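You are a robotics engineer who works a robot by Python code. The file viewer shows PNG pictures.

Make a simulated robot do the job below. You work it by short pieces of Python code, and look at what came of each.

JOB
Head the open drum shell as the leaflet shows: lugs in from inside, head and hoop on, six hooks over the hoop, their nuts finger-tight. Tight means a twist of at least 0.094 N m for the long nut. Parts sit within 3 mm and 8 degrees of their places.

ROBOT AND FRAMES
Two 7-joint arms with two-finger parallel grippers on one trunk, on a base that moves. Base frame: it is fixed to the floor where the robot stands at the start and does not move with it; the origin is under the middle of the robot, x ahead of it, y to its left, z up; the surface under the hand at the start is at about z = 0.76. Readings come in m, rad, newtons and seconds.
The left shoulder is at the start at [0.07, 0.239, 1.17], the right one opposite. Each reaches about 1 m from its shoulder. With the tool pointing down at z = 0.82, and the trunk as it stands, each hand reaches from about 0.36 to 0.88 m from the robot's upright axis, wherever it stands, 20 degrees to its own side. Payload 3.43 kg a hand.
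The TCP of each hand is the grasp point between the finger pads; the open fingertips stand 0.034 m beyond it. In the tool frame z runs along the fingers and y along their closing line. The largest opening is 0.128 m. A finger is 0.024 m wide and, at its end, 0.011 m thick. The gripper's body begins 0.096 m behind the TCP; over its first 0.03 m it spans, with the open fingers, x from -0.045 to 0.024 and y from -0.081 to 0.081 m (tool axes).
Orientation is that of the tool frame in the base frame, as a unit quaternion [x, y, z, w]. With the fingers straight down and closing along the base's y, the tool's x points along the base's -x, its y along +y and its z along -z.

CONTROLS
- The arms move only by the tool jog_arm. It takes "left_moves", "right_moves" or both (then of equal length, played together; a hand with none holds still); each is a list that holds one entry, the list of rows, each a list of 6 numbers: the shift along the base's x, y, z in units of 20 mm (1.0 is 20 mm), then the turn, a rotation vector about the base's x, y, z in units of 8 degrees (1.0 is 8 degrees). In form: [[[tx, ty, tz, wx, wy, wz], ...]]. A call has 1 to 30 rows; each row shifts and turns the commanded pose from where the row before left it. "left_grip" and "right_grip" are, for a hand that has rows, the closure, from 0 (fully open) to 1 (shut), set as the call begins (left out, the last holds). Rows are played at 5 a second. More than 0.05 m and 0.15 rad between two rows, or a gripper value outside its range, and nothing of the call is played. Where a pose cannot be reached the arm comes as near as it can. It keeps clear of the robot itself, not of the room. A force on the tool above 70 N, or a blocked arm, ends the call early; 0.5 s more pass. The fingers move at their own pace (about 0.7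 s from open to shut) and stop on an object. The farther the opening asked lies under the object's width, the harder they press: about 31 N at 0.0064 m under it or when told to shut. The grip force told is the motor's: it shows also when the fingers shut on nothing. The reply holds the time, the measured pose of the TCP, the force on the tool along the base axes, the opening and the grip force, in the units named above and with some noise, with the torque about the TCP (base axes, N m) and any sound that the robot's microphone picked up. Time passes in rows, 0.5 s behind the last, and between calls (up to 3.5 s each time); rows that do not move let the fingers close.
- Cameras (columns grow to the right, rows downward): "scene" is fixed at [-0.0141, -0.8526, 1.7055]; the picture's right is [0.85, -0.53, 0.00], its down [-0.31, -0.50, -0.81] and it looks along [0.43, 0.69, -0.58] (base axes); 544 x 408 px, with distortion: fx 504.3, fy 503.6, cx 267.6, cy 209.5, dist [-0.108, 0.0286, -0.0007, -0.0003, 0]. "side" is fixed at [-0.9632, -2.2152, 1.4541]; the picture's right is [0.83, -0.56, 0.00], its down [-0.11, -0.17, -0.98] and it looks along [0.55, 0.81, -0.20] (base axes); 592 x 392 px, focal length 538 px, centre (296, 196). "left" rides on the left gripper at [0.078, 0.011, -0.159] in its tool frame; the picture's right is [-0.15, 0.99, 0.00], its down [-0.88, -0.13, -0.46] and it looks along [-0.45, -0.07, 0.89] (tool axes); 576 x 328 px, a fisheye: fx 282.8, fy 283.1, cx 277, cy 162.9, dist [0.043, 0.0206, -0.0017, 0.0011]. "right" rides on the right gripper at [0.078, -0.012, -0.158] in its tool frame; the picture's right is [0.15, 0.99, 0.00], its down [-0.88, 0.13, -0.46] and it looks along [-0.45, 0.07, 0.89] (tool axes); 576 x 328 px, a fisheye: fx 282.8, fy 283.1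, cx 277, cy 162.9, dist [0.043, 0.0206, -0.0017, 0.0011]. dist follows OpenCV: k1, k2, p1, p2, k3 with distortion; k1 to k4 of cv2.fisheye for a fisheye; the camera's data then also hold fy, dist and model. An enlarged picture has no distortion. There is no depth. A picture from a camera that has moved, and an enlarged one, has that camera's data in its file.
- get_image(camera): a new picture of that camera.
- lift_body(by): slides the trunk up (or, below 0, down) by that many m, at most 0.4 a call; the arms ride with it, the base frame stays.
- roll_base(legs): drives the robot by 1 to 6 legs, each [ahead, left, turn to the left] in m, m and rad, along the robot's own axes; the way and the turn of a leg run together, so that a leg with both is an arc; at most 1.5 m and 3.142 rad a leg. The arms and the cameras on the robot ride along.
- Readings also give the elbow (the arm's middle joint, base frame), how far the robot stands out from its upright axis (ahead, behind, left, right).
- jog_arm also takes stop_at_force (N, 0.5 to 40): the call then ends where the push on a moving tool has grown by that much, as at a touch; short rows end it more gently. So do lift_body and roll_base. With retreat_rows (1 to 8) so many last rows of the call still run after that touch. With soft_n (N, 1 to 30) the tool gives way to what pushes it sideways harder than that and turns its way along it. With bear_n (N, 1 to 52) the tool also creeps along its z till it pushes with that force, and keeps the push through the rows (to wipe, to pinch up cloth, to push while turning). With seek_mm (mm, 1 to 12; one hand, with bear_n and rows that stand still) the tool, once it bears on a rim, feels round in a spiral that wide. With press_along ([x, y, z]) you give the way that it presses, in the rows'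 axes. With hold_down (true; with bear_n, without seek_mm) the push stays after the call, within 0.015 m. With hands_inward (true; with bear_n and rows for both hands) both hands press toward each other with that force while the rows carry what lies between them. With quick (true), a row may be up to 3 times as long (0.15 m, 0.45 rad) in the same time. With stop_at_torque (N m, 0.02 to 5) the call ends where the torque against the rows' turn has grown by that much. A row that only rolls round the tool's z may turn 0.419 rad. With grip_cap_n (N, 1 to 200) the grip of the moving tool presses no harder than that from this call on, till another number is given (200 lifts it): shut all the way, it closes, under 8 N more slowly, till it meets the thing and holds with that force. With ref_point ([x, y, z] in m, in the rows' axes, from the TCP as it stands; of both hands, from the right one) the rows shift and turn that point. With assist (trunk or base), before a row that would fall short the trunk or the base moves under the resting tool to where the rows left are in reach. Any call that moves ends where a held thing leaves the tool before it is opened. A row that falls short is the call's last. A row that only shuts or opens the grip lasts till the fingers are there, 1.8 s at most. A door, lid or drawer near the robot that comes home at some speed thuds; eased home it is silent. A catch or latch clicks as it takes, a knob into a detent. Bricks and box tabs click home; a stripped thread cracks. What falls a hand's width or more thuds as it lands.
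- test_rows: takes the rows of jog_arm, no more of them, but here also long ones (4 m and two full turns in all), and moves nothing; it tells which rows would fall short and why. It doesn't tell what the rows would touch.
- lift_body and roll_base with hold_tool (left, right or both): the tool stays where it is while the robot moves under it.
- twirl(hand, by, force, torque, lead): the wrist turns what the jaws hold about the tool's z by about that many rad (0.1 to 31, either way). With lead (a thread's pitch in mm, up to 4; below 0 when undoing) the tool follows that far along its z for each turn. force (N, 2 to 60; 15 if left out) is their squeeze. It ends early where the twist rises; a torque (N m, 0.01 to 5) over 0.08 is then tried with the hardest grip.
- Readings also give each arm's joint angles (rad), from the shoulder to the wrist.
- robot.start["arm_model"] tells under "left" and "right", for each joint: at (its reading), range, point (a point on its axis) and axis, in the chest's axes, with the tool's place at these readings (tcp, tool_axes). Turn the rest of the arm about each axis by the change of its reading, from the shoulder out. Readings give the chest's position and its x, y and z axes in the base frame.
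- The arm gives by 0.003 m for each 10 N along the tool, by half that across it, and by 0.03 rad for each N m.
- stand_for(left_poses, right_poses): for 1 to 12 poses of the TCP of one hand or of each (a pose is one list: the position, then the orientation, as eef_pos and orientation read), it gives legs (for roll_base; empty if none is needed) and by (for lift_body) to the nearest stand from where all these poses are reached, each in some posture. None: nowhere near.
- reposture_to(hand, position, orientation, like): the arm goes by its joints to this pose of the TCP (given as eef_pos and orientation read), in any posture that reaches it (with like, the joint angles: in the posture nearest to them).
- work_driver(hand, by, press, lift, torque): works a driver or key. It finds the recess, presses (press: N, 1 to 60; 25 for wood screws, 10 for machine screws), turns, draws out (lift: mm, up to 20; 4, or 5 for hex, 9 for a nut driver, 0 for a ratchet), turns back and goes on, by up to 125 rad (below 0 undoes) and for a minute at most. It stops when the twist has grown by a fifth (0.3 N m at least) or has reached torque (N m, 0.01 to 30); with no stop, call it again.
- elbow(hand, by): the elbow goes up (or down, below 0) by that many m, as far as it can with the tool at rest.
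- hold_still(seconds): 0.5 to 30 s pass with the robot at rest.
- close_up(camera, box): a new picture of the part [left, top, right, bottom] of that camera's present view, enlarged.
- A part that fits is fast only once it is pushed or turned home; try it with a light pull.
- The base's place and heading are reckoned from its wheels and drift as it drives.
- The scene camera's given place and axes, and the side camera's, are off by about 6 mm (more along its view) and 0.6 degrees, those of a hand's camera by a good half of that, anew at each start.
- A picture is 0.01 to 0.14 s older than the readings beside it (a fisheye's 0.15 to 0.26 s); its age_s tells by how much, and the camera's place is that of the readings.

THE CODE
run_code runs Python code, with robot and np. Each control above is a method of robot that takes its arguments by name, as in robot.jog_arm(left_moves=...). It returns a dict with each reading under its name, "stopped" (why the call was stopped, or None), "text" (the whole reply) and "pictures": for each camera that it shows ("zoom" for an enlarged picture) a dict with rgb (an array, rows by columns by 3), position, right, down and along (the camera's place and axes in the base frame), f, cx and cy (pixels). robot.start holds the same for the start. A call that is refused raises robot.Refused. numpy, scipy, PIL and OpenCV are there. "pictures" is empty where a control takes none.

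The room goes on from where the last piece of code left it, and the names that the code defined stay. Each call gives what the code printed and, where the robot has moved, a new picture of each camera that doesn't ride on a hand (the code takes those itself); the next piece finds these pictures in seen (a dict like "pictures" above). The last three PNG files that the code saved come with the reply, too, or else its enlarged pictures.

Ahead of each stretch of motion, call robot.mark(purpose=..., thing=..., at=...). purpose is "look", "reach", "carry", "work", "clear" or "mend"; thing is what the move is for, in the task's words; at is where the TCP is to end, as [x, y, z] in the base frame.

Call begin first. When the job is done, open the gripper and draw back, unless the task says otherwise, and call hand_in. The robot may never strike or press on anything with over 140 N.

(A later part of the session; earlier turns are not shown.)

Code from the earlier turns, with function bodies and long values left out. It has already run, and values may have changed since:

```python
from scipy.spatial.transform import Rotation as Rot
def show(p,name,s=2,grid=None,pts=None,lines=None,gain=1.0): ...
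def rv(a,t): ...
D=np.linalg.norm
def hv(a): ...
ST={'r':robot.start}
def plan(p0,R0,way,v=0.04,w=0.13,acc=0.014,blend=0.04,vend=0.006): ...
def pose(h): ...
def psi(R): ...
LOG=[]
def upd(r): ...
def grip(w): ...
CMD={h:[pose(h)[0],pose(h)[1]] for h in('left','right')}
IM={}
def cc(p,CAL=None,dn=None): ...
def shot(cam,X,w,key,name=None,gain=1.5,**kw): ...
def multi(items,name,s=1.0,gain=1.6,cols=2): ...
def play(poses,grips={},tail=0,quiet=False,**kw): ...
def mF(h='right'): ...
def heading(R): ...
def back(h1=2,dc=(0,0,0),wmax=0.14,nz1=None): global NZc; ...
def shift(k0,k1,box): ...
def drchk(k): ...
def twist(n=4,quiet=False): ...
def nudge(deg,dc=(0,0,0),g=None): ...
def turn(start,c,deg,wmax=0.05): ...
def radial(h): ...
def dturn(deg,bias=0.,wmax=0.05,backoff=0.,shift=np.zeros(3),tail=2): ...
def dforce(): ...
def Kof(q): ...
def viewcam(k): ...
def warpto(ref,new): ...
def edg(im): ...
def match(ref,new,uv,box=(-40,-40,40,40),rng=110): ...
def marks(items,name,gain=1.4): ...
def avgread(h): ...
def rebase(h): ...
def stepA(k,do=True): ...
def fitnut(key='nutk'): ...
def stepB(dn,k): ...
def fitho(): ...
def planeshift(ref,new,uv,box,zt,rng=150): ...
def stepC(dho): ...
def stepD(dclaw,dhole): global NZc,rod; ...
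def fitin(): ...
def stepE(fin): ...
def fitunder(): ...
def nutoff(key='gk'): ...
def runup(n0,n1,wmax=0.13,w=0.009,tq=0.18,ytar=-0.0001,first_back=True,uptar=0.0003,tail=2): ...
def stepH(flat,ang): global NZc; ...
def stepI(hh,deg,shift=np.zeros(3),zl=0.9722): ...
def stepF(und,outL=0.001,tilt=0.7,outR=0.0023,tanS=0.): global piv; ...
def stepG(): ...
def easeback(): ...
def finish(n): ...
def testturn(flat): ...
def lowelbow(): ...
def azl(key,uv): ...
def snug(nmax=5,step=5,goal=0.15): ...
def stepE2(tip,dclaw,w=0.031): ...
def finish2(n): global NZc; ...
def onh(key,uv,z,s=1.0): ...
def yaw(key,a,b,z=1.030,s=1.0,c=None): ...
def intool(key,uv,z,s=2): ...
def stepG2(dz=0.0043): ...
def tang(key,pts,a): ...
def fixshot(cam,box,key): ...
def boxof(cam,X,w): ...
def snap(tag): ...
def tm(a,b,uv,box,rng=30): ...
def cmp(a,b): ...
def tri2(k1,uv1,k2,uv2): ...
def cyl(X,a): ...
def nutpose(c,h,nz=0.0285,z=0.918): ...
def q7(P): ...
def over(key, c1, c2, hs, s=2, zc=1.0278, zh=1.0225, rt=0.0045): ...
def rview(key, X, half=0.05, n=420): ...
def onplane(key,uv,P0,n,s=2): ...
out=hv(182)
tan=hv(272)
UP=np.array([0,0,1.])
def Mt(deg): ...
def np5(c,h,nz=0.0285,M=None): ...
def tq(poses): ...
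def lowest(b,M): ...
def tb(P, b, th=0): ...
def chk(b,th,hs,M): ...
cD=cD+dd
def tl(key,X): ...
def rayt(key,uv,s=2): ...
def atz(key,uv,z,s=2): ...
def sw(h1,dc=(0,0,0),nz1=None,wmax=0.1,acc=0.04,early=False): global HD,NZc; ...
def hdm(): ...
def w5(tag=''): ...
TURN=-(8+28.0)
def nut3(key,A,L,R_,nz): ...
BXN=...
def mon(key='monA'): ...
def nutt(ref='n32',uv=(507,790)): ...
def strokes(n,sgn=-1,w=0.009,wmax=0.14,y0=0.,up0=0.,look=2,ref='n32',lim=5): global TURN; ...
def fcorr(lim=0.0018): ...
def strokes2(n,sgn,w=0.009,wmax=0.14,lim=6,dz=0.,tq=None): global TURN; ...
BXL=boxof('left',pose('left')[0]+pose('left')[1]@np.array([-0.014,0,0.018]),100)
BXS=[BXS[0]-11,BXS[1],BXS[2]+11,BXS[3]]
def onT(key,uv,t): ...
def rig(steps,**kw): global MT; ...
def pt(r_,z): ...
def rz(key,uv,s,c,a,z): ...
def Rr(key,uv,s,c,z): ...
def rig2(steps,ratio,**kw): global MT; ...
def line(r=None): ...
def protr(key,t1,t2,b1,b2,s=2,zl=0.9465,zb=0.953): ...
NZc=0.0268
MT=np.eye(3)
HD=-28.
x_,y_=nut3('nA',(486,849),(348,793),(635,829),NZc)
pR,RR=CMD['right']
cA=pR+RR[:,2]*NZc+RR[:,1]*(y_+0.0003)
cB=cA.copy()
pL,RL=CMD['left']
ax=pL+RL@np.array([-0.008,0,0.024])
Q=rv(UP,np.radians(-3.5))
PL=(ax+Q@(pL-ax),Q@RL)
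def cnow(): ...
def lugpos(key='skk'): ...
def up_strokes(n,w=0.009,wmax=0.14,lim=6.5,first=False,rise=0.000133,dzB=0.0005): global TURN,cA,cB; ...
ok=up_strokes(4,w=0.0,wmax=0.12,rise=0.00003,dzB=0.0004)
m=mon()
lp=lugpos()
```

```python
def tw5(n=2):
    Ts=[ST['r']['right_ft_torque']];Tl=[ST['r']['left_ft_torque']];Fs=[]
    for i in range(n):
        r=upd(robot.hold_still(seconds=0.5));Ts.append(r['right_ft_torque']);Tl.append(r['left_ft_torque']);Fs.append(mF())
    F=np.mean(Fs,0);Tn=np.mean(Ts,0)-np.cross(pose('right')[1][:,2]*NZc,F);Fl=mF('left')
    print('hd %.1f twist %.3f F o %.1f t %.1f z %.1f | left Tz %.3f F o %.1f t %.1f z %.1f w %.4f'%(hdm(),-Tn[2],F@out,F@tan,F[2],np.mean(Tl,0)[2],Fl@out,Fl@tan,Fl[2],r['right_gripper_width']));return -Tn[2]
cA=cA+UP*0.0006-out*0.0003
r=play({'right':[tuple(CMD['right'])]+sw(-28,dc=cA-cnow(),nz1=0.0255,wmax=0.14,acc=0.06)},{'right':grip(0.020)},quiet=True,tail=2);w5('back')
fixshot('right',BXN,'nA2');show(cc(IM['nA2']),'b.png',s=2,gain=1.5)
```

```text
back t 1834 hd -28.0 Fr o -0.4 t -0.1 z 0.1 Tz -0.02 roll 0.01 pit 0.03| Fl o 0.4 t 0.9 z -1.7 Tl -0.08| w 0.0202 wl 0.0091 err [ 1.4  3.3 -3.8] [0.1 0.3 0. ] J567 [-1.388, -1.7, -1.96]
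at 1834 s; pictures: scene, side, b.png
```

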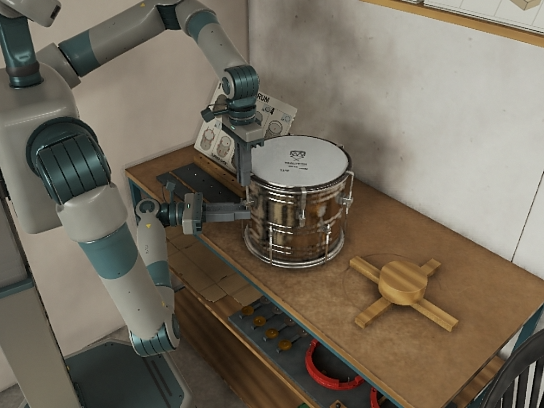

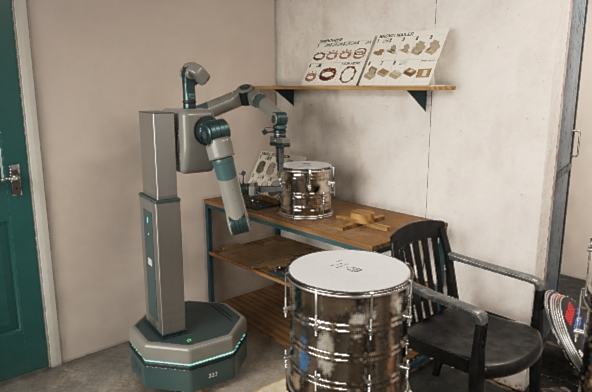

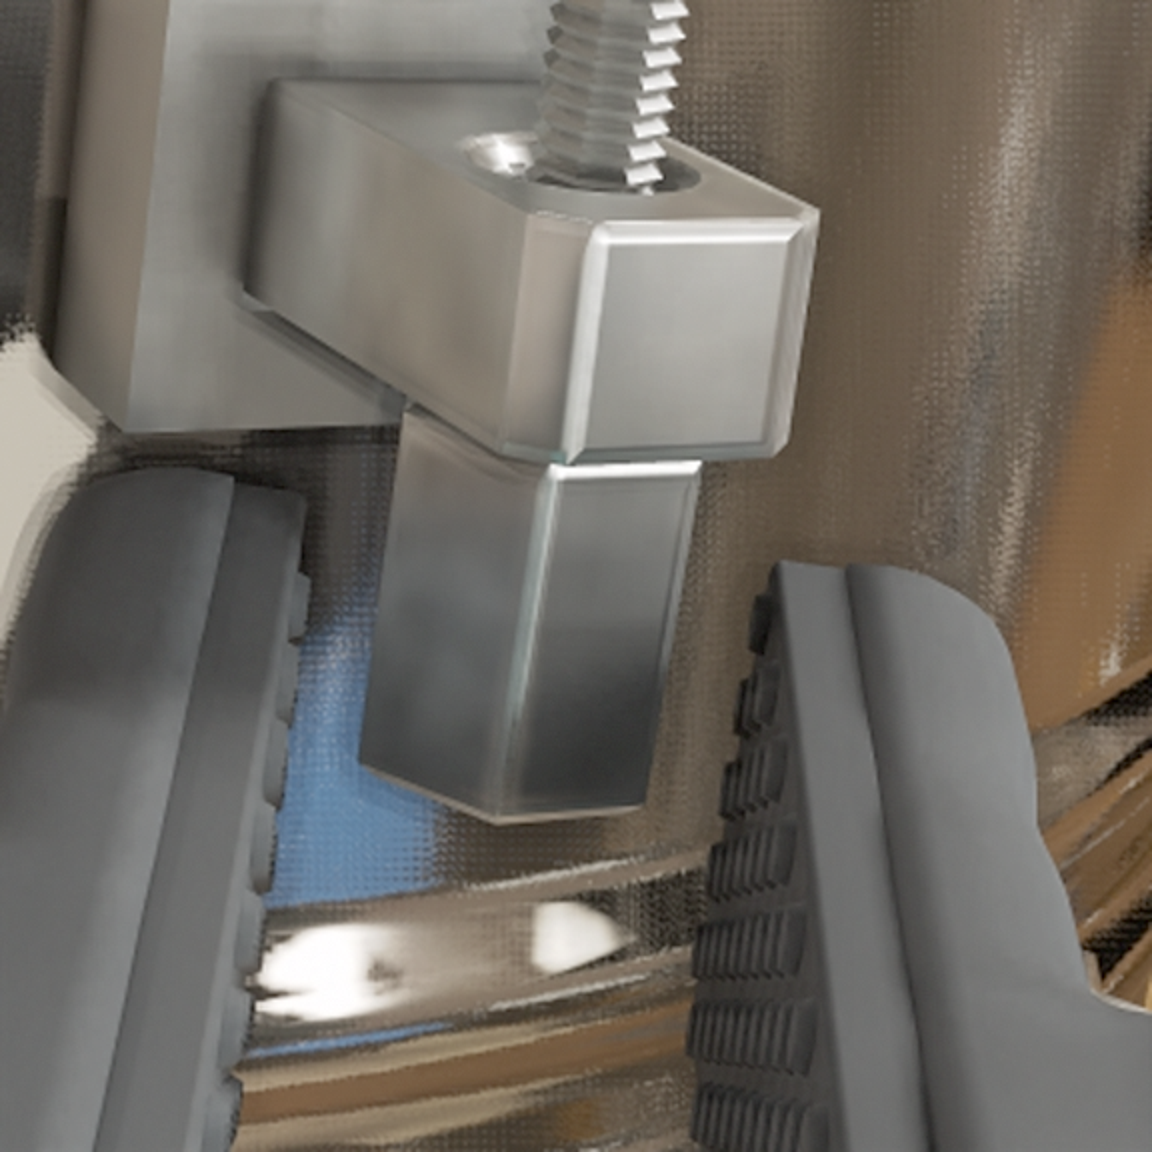

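```python
x_,y_=nut3('nA2',(497,824),(360,765),(645,806),NZc)
pR,RR=CMD['right'];PR0=(pR+UP*0.0007+RR[:,1]*y_*0.7,RR)
play({'right':[PR0]},quiet=True)
r=play({'right':[PR0]+sw(-2,dc=UP*0.0002,wmax=0.08)},{'right':1.0},quiet=True);t_=tw5(1)
for i in range(8):
    if t_>=0.19 or ST['r']['right_gripper_width']>0.0132: break
    F=mF();dc=np.clip(F@tan*0.00015,-0.0004,0.0004)*tan*(abs(F@tan)>1.5)
    play({'right':sw(HD+4,dc=dc,wmax=0.03)},quiet=True);t_=tw5(1)
fixshot('right',BXN,'nB4');fixshot('left',BXL,'lk11')
multi([cc(IM[k]) for k in('nB4','lk11')],'a.png',s=1.3,gain=1.5,cols=2);print(mon(),lugpos())
```

```text
nA2 x 3.5 y -0.4 AF 12.88 front y -0.5
hd -2.2 twist 0.080 F o -1.5 t -0.7 z 0.1 | left Tz 0.040 F o 1.9 t -0.5 z -1.6 w 0.0121
hd 2.1 twist 0.076 F o -0.5 t 1.5 z 0.4 | left Tz 0.060 F o 0.9 t -0.8 z -1.3 w 0.0121
hd 5.7 twist 0.050 F o -0.1 t 1.8 z -0.1 | left Tz 0.035 F o 1.4 t -1.1 z -1.6 w 0.0121
hd 10.0 twist 0.066 F o -0.4 t 2.7 z -0.0 | left Tz 0.065 F o 1.3 t -1.1 z -0.7 w 0.0121
hd 14.0 twist 0.081 F o -2.0 t 0.4 z 0.0 | left Tz 0.035 F o 1.9 t -0.6 z -1.3 w 0.0121
hd 17.9 twist 0.087 F o 0.1 t 1.5 z -0.1 | left Tz 0.075 F o 1.3 t -1.3 z -1.4 w 0.0121
hd 21.8 twist 0.062 F o -1.9 t 0.7 z -0.2 | left Tz 0.060 F o 1.7 t -0.8 z -1.6 w 0.0121
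hd 26.0 twist 0.067 F o -1.4 t -0.5 z 0.1 | left Tz 0.010 F o 2.3 t -0.5 z -1.8 w 0.0121
hd 29.8 twist 0.070 F o -0.0 t 1.8 z 0.0 | left Tz 0.020 F o 1.9 t -1.1 z -1.4 w 0.0121
{'h6': array([2. , 1.8]), 'h1': array([1.6, 1.4]), 'txt': array([1.1, 1.1])} (array([ 7.1, -9.5]), 0.68)
at 1850 s; pictures: scene, side, a.png
```

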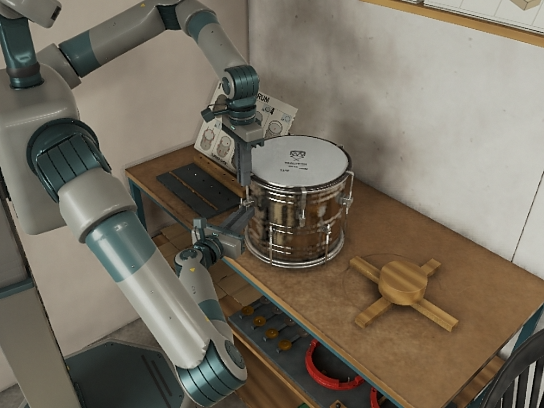

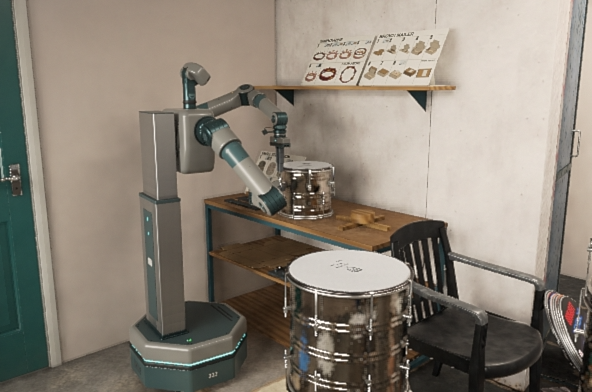

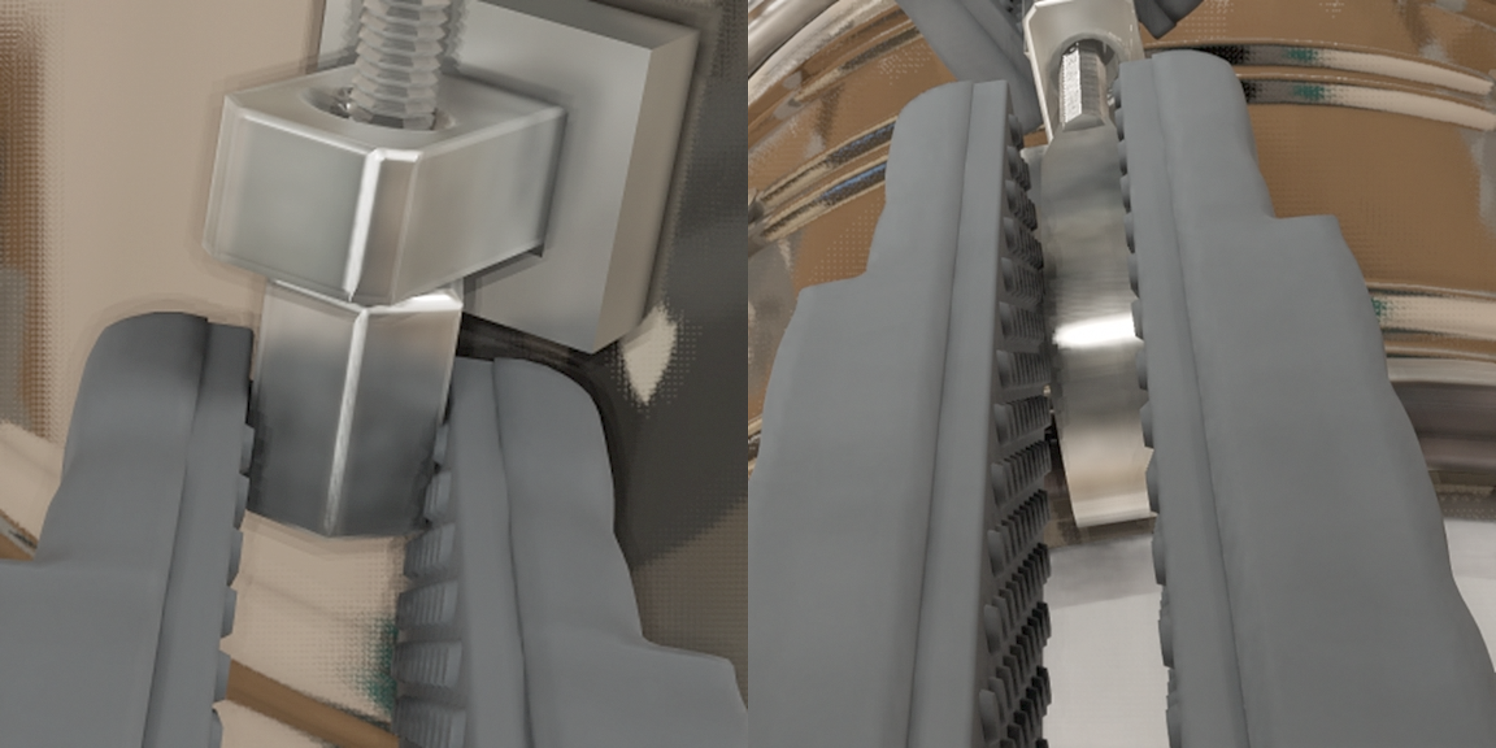

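```python
def slow_to(h1,step=2.0,tq=0.09):
    global HD
    p,R=CMD['right'];c=p+R[:,2]*NZc;hs=np.arange(HD+step,h1+1e-6,step)
    r=play({'right':[np5(c+UP*0.0002*(h-HD)/60,h,NZc,MT) for h in hs]},quiet=True,stop_at_torque=tq)
    HD=heading(CMD['right'][1]);print('stop:',r['stopped'],'HD %.1f'%HD);return r
cA=cA+UP*0.0007
r=play({'right':[tuple(CMD['right'])]+sw(-30,dc=cA-cnow()+CMD['right'][1]@np.zeros(3)+hv(-120)*y_*0.7,wmax=0.14,acc=0.06)},{'right':grip(0.020)},quiet=True);w5('back')
r=play({'right':[tuple(CMD['right'])]+sw(-24,wmax=0.04)},{'right':1.0},quiet=True);w5('go')
r=slow_to(30,2.5);t_=tw5(1)
fixshot('right',BXN,'nB5');fixshot('left',BXL,'lk12')
multi([cc(IM[k]) for k in('nB5','lk12')],'a.png',s=1.3,gain=1.5,cols=2);print(mon(),lugpos())
```

```text
back t 1854 hd -30.0 Fr o -0.5 t 0.4 z -0.4 Tz -0.03 roll 0.04 pit 0.00| Fl o 0.2 t 0.9 z -1.7 Tl -0.03| w 0.0203 wl 0.0091 err [ 1.3  5.1 -1.7] [-0.1  0.2  0. ] J567 [-1.415, -1.702, -1.972] 
go t 1855 hd -24.0 Fr o -0.7 t 2.9 z 0.1 Tz -0.09 roll 0.00 pit 0.03| Fl o 0.6 t -0.3 z -1.5 Tl 0.05| w 0.0123 wl 0.0091 err [ 2.5  3.8 -2.2] [-0.1  0.4  0. ] J567 [-1.365, -1.639, -1.963] 
stop: None HD 28.5
hd 28.2 twist 0.091 F o -0.5 t 3.6 z 4.0 | left Tz 0.080 F o 1.2 t -2.1 z -3.4 w 0.0123
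{'h6': array([1.6, 1.8]), 'h1': array([1.4, 1.4]), 'txt': array([0.7, 0.9])} (array([  8.2, -10.4]), 0.64)
at 1860 s; pictures: scene, side, a.png
```

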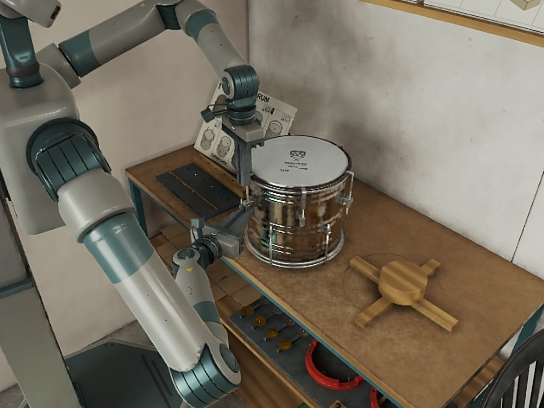

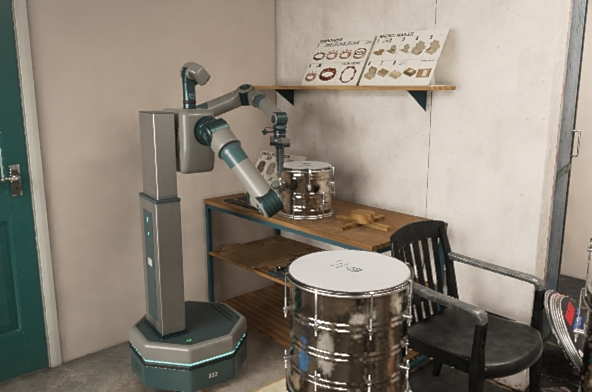

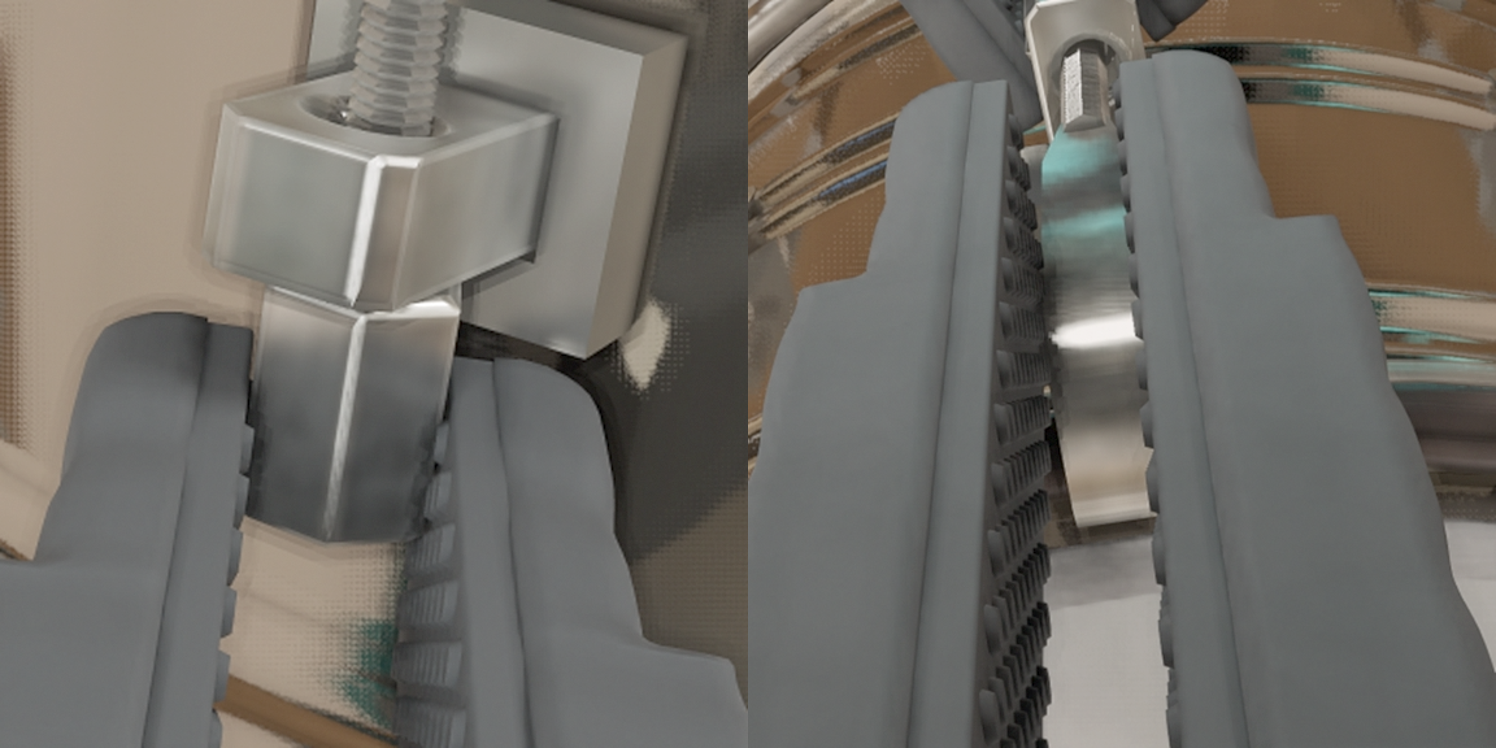

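```python
def slow_to(h1,step=2.0,tq=0.09,dc=np.zeros(3)):
    global HD
    p,R=CMD['right'];c=p+R[:,2]*NZc;hs=np.arange(HD+step,h1+1e-6,step)
    r=play({'right':[np5(c+np.array(dc)*(h-HD)/(h1-HD),h,NZc,MT) for h in hs]},quiet=True,stop_at_torque=tq)
    HD=heading(CMD['right'][1]);print('stop:',r['stopped'],'HD %.1f'%HD);return r
def more():
    global cA
    h0=HD-60.5
    r=play({'right':[tuple(CMD['right'])]+sw(h0,dc=cA-cnow(),wmax=0.14,acc=0.06)},{'right':grip(0.020)},quiet=True);w5('back')
    r=play({'right':[tuple(CMD['right'])]+sw(h0+5,wmax=0.04)},{'right':1.0},quiet=True);w5('go')
    if r['right_gripper_width']>0.0132 or r['right_ft_torque'][2]<-0.2: return tw5(1)
    r=slow_to(31.5,2.5,dc=UP*0.0008+tan*0.0004);return tw5(1)
cA=cA+hv(-120)*y_*0.7+tan*0.0005-UP*0.0003
t_=more()
fixshot('right',BXN,'nB6');fixshot('left',BXL,'lk13')
multi([cc(IM[k]) for k in('nB6','lk13')],'a.png',s=1.3,gain=1.5,cols=2);print(mon(),lugpos())
```

```text
back t 1864 hd -32.2 Fr o 0.1 t 0.4 z 0.5 Tz 0.01 roll 0.00 pit 0.02| Fl o 0.8 t 0.1 z -3.6 Tl 0.00| w 0.0201 wl 0.0091 err [ 1.6  4.1 -1.8] [-0.1  0.3 -0.2] J567 [-1.442, -1.705, -1.977] 
go t 1865 hd -27.3 Fr o 2.3 t 1.5 z 3.2 Tz -0.09 roll 0.02 pit 0.07| Fl o -0.0 t -1.1 z -3.1 Tl 0.04| w 0.0120 wl 0.0091 err [ 2.5  4.1 -0.9] [-0.1  0.2 -0.3] J567 [-1.4, -1.649, -1.969] 
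stop: stopped in row 7 (right hand): the torque grew by the amount asked; the commanded pose is now the measured one HD -16.1
hd -16.4 twist 0.128 F o -0.3 t -0.4 z 0.3 | left Tz 0.020 F o 1.3 t -0.8 z -0.6 w 0.0125
{'h6': array([1.5, 1.8]), 'h1': array([1.3, 1.5]), 'txt': array([0.7, 0.9])} (array([ 5.6, -9.3]), 0.71)
at 1867 s; pictures: scene, side, a.png
```

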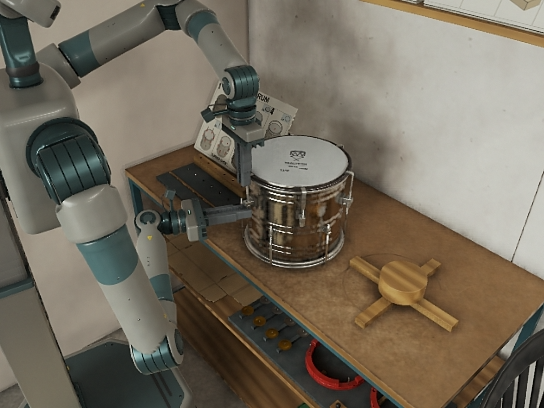

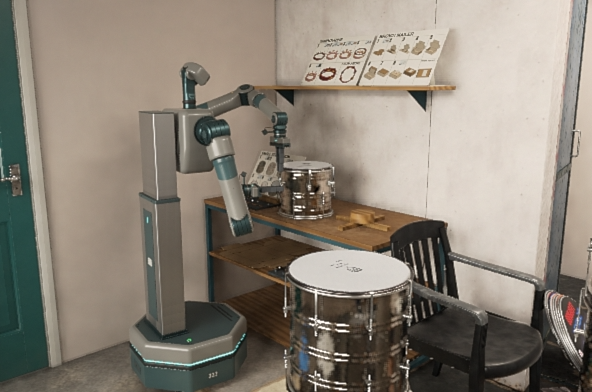

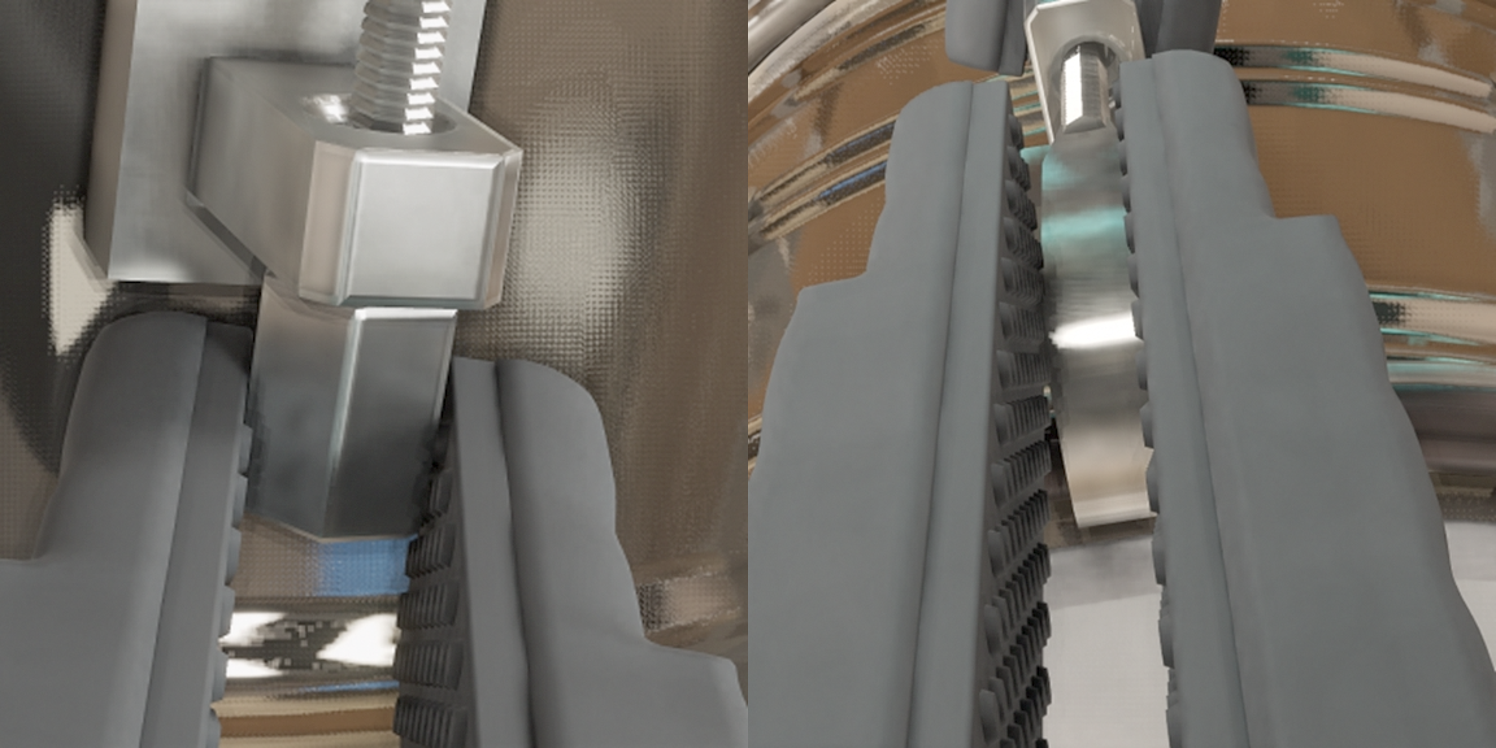

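```python
HD=heading(CMD['right'][1])
for i in range(4):
    F=mF();dc=np.clip(F@tan*0.00015,-0.0004,0.0004)*tan*(abs(F@tan)>1.5)
    play({'right':sw(HD+4,dc=dc,wmax=0.03)},quiet=True);t_=tw5(1)
    if t_>=0.19 or ST['r']['right_gripper_width']>0.0132: break
fixshot('right',BXN,'nB7');fixshot('left',BXL,'lk14')
multi([cc(IM[k]) for k in('nB7','lk14')],'a.png',s=1.3,gain=1.5,cols=2);print(mon(),lugpos())
```

```text
hd -12.5 twist 0.265 F o -1.2 t -2.5 z -0.0 | left Tz 0.135 F o 1.4 t 0.2 z -0.3 w 0.0127
{'h6': array([1.5, 1.8]), 'h1': array([1.3, 1.5]), 'txt': array([0.7, 0.9])} (array([ 6.1, -9.2]), 0.75)
at 1869 s; pictures: scene, side, a.png
```

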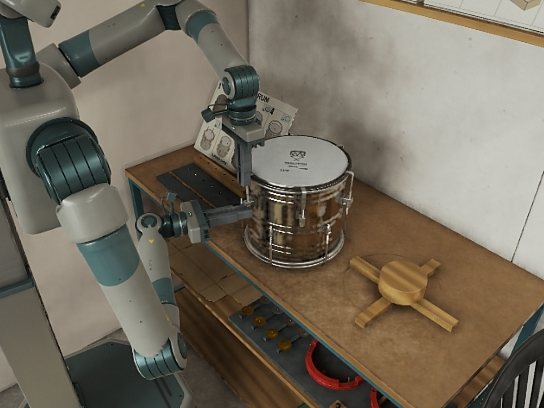

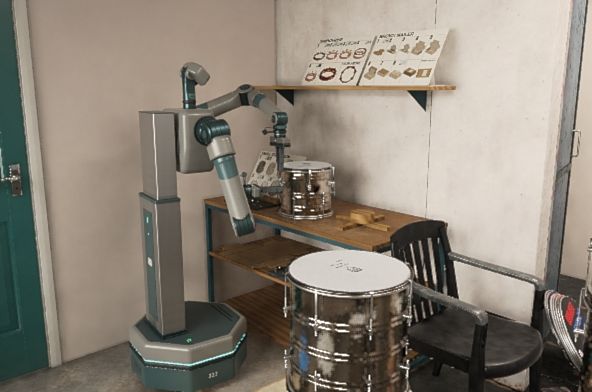

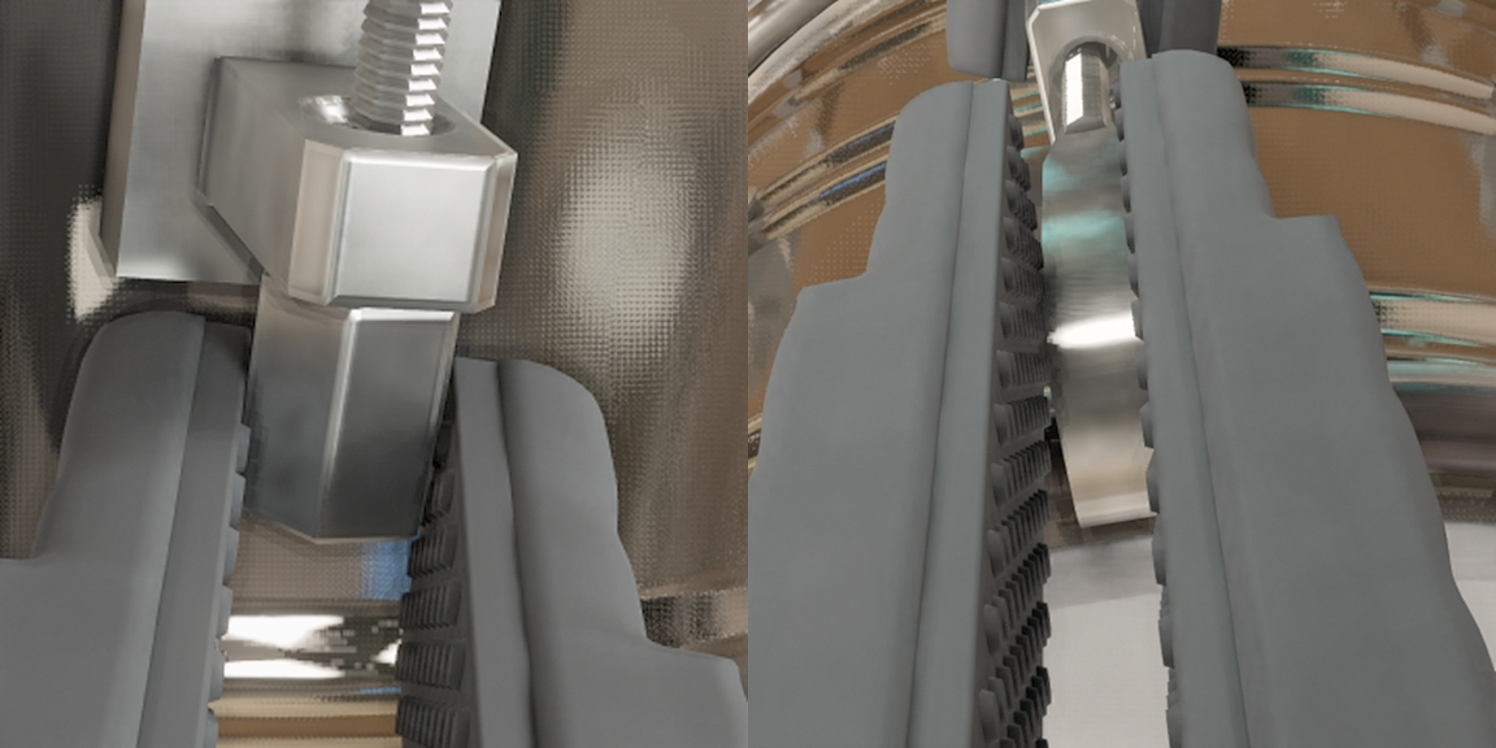

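```python
for k in ('s19','t1r','t3r','t4r','g2','g2b','g3','g4','g6','tk_r','cl6','g7','fin6','n1r','n1g','n1h','m_r1','m_r2'):
    print(k,'%.1f'%heading(IM[k]['R']),IM[k].get('clock',IM[k].get('time','')))
print([k for k in IM['g6'].keys()])
multi([cc(IM[k]) for k in('g2b','g6','tk_r','g7','n1g','n1h')],'a.png',s=0.9,gain=1.5,cols=3)
```

```text
s19 113.0 
t1r 96.2 
t3r 85.9 
t4r 36.1 
g2 73.5 
g2b 132.2 
g3 107.2 
g4 120.3 
g6 69.1 
tk_r 70.4 
cl6 121.8 
g7 120.8 
fin6 74.0 
n1r 95.7 
n1g 94.5 
n1h 102.1 
m_r1 8.3 
m_r2 8.2 
['position', 'right', 'down', 'along', 'f', 'cx', 'cy', 'age_s', 'rgb', 'cam', 'raw', 'tcp', 'R']
at 1869 s; pictures: a.png
```

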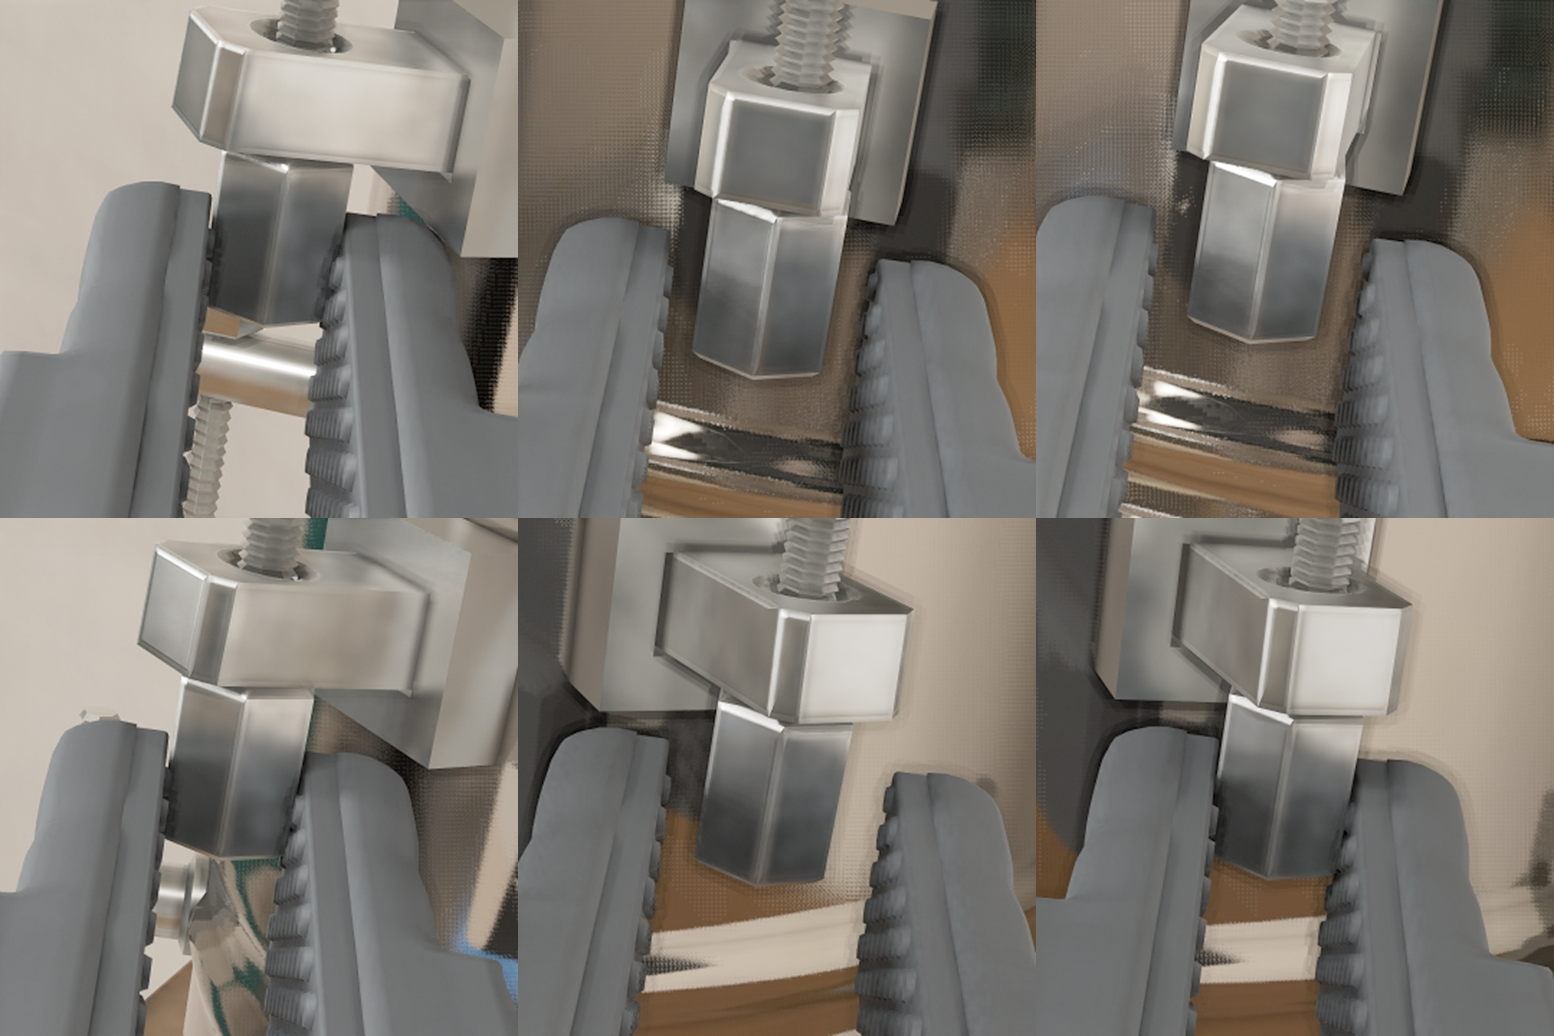

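```python
rows=[]
for r in LOG:
    try:
        if not(0.0112<r['right_gripper_width']<0.0150 and 0.008<r['left_gripper_width']<0.0115): continue
        R=Rot.from_quat(r['right_orientation']).as_matrix();F=np.array(r.get('right_mean force',r['right_ft_force']));T=np.array(r['right_ft_torque'])
        tz=-(T-np.cross(R[:,2]*0.027,F))[2]
        RL_=Rot.from_quat(r['left_orientation']).as_matrix();Fl=np.array(r.get('left_mean force',r['left_ft_force']))
        tl_=(np.array(r['left_ft_torque'])-np.cross(RL_@np.array([-0.008,0,0.024]),Fl))[2]
        rows.append((r['clock'],heading(R),tz,tl_,r['right_gripper_width']))
    except Exception as e: pass
last=0
for t,h,tz,tl_,w in rows:
    if tz>0.045 or tl_>0.07:
        if t-last>40: print('--')
        print('%.0f hd %.1f nut %.2f hook %.2f w %.4f'%(t,h,tz,tl_,w));last=t
```

```text
--
292 hd 1.9 nut 0.06 hook 0.02 w 0.0121
293 hd 2.0 nut 0.05 hook 0.01 w 0.0121
--
395 hd 121.6 nut 0.05 hook 0.01 w 0.0124
407 hd 119.5 nut 0.06 hook 0.01 w 0.0126
--
458 hd 119.4 nut 0.05 hook 0.02 w 0.0124
472 hd 119.1 nut 0.06 hook 0.02 w 0.0127
473 hd 126.7 nut 0.06 hook 0.03 w 0.0127
473 hd 127.0 nut 0.08 hook 0.01 w 0.0127
486 hd 108.3 nut 0.05 hook 0.02 w 0.0128
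486 hd 108.2 nut 0.05 hook 0.08 w 0.0128
487 hd 108.3 nut 0.09 hook 0.06 w 0.0128
487 hd 108.3 nut 0.09 hook 0.12 w 0.0128
488 hd 113.0 nut 0.20 hook 0.16 w 0.0132
489 hd 112.8 nut 0.18 hook 0.13 w 0.0132
489 hd 112.8 nut 0.17 hook 0.16 w 0.0132
490 hd 112.8 nut 0.18 hook 0.12 w 0.0132
529 hd 2.2 nut 0.07 hook -0.03 w 0.0120
--
657 hd 121.9 nut 0.06 hook 0.01 w 0.0125
678 hd 122.0 nut 0.11 hook 0.05 w 0.0123
691 hd 121.5 nut 0.21 hook 0.17 w 0.0138
691 hd 121.4 nut 0.20 hook 0.17 w 0.0138
692 hd 121.4 nut 0.20 hook 0.15 w 0.0138
--
738 hd 122.0 nut 0.05 hook -0.01 w 0.0121
738 hd 121.9 nut 0.08 hook -0.02 w 0.0121
--
871 hd 121.6 nut 0.05 hook 0.06 w 0.0124
881 hd 121.7 nut 0.15 hook 0.08 w 0.0122
893 hd 98.8 nut 0.11 hook 0.01 w 0.0127
894 hd 102.8 nut 0.27 hook 0.16 w 0.0132
895 hd 102.9 nut 0.21 hook 0.18 w 0.0132
895 hd 102.9 nut 0.18 hook 0.18 w 0.0132
--
959 hd 2.5 nut 0.05 hook 0.02 w 0.0122
993 hd 122.2 nut 0.08 hook 0.03 w 0.0125
1013 hd 122.2 nut 0.05 hook -0.02 w 0.0126
1032 hd 122.5 nut 0.05 hook -0.02 w 0.0123
1043 hd 122.4 nut 0.05 hook 0.00 w 0.0123
1064 hd 122.0 nut 0.07 hook 0.01 w 0.0126
1074 hd 122.2 nut 0.09 hook -0.01 w 0.0126
1084 hd 122.2 nut 0.13 hook 0.04 w 0.0121
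1090 hd 2.0 nut 0.08 hook 0.01 w 0.0125
1102 hd 125.9 nut 0.08 hook 0.01 w 0.0119
1102 hd 125.9 nut 0.07 hook 0.04 w 0.0119
1102 hd 126.0 nut 0.07 hook 0.03 w 0.0119
1103 hd 125.7 nut 0.07 hook -0.02 w 0.0119
1106 hd 132.0 nut 0.06 hook 0.06 w 0.0119
1111 hd 71.1 nut 0.08 hook -0.03 w 0.0126
1112 hd 78.9 nut 0.06 hook -0.04 w 0.0123
1113 hd 79.0 nut 0.05 hook 0.00 w 0.0123
1114 hd 83.3 nut 0.35 hook 0.20 w 0.0129
1115 hd 83.5 nut 0.27 hook 0.22 w 0.0129
1115 hd 83.6 nut 0.28 hook 0.23 w 0.0130
--
1212 hd 2.3 nut 0.07 hook 0.05 w 0.0128
1236 hd 122.2 nut 0.05 hook 0.01 w 0.0126
1265 hd 122.2 nut 0.05 hook 0.00 w 0.0124
1271 hd 2.1 nut 0.08 hook -0.00 w 0.0126
1292 hd 2.2 nut 0.07 hook -0.06 w 0.0127
1307 hd 122.2 nut 0.14 hook 0.03 w 0.0125
1312 hd 2.1 nut 0.08 hook -0.04 w 0.0121
1317 hd 70.5 nut 0.08 hook -0.04 w 0.0122
1318 hd 74.0 nut 0.26 hook 0.11 w 0.0125
1319 hd 74.0 nut 0.20 hook 0.08 w 0.0125
1319 hd 74.0 nut 0.24 hook 0.09 w 0.0125
1320 hd 76.9 nut 0.30 hook 0.14 w 0.0129
1321 hd 77.0 nut 0.27 hook 0.09 w 0.0129
1321 hd 77.1 nut 0.22 hook 0.12 w 0.0129
--
1437 hd 121.7 nut 0.06 hook -0.01 w 0.0125
1457 hd 121.7 nut 0.05 hook 0.03 w 0.0127
--
1498 hd 121.5 nut 0.06 hook 0.01 w 0.0125
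1509 hd 121.6 nut 0.07 hook -0.00 w 0.0125
1518 hd 121.5 nut 0.07 hook 0.04 w 0.0127
1524 hd 1.8 nut 0.07 hook -0.01 w 0.0125
1529 hd 120.9 nut 0.10 hook 0.06 w 0.0125
1534 hd 1.1 nut 0.08 hook -0.02 w 0.0123
1541 hd 100.2 nut 0.10 hook 0.08 w 0.0138
1545 hd 69.0 nut 0.07 hook -0.02 w 0.0121
1546 hd 73.4 nut 0.26 hook 0.20 w 0.0127
1546 hd 73.5 nut 0.31 hook 0.18 w 0.0127
1547 hd 73.7 nut 0.26 hook 0.17 w 0.0127
1559 hd 97.9 nut 0.19 hook 0.13 w 0.0123
1559 hd 98.1 nut 0.16 hook 0.13 w 0.0123
1560 hd 98.1 nut 0.16 hook 0.18 w 0.0123
1561 hd 102.2 nut 0.31 hook 0.21 w 0.0124
1562 hd 102.1 nut 0.26 hook 0.22 w 0.0124
1562 hd 102.1 nut 0.23 hook 0.20 w 0.0124
--
1746 hd 32.1 nut 0.05 hook 0.03 w 0.0123
--
1825 hd 31.8 nut 0.07 hook 0.02 w 0.0120
1831 hd 31.3 nut 0.08 hook 0.02 w 0.0122
1837 hd -2.4 nut 0.09 hook 0.07 w 0.0121
1837 hd -2.2 nut 0.06 hook 0.01 w 0.0121
1838 hd 1.8 nut 0.07 hook 0.04 w 0.0121
1839 hd 2.1 nut 0.08 hook 0.06 w 0.0121
1840 hd 5.6 nut 0.08 hook 0.04 w 0.0121
1842 hd 9.7 nut 0.10 hook 0.06 w 0.0121
1842 hd 10.0 nut 0.05 hook 0.05 w 0.0121
1843 hd 13.8 nut 0.13 hook 0.05 w 0.0121
1845 hd 18.0 nut 0.11 hook 0.09 w 0.0121
1846 hd 17.9 nut 0.07 hook 0.04 w 0.0121
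1847 hd 21.7 nut 0.05 hook 0.07 w 0.0121
1847 hd 21.8 nut 0.05 hook 0.04 w 0.0121
1848 hd 26.0 nut 0.08 hook 0.02 w 0.0121
1849 hd 26.0 nut 0.05 hook -0.00 w 0.0121
1850 hd 29.6 nut 0.08 hook -0.00 w 0.0121
1850 hd 29.8 nut 0.05 hook 0.03 w 0.0121
1855 hd -24.0 nut 0.09 hook 0.05 w 0.0123
1860 hd 28.0 nut 0.09 hook 0.06 w 0.0123
1860 hd 28.2 nut 0.08 hook 0.07 w 0.0123
1865 hd -27.3 nut 0.08 hook 0.03 w 0.0120
1867 hd -16.1 nut 0.12 hook -0.01 w 0.0126
1867 hd -16.4 nut 0.11 hook 0.03 w 0.0125
1868 hd -12.7 nut 0.30 hook 0.16 w 0.0127
1869 hd -12.5 nut 0.24 hook 0.13 w 0.0127
at 1869 s; pictures: none, as the robot has not moved
```

```python
play({'right':sw(HD+2.5,dc=-tan*0.0003,wmax=0.03)},quiet=True);t_=tw5(1)
pR,RR=CMD['right']
robot.mark(purpose='clear',thing='long nut 5',at=[float(v) for v in pR-RR[:,2]*0.045])
pr=[(pR,RR)]+plan(pR,RR,[(pR-RR[:,2]*0.045,RR)],v=0.02)
r=play({'right':pr},{'right':grip(0.024)},quiet=True,tail=1);w5('clear')
fixshot('left',BXL,'lk15');show(cc(IM['lk15']),'a.png',s=2,gain=1.5)
shot('right',np.r_[(cD+out*0.16)[:2],0.937],70,'fin5','b.png',s=2)
print(psi(IM['lk15']['R']))
```

```text
hd -10.1 twist 0.288 F o -0.9 t 0.9 z 0.2 | left Tz 0.150 F o 0.8 t -0.3 z -0.5 w 0.0127
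clear t 1872 hd -9.5 Fr o -0.1 t 0.6 z -0.8 Tz 0.03 roll -0.02 pit 0.01| Fl o 0.8 t 0.3 z -0.5 Tl 0.01| w 0.0237 wl 0.0091 err [-0.5 -1.7 -0.2] [-0.1 -0.1  0.1] J567 [-1.349, -1.482, -1.913] 
0.08489801297078294
at 1872 s; pictures: scene, side, a.png, b.png
```

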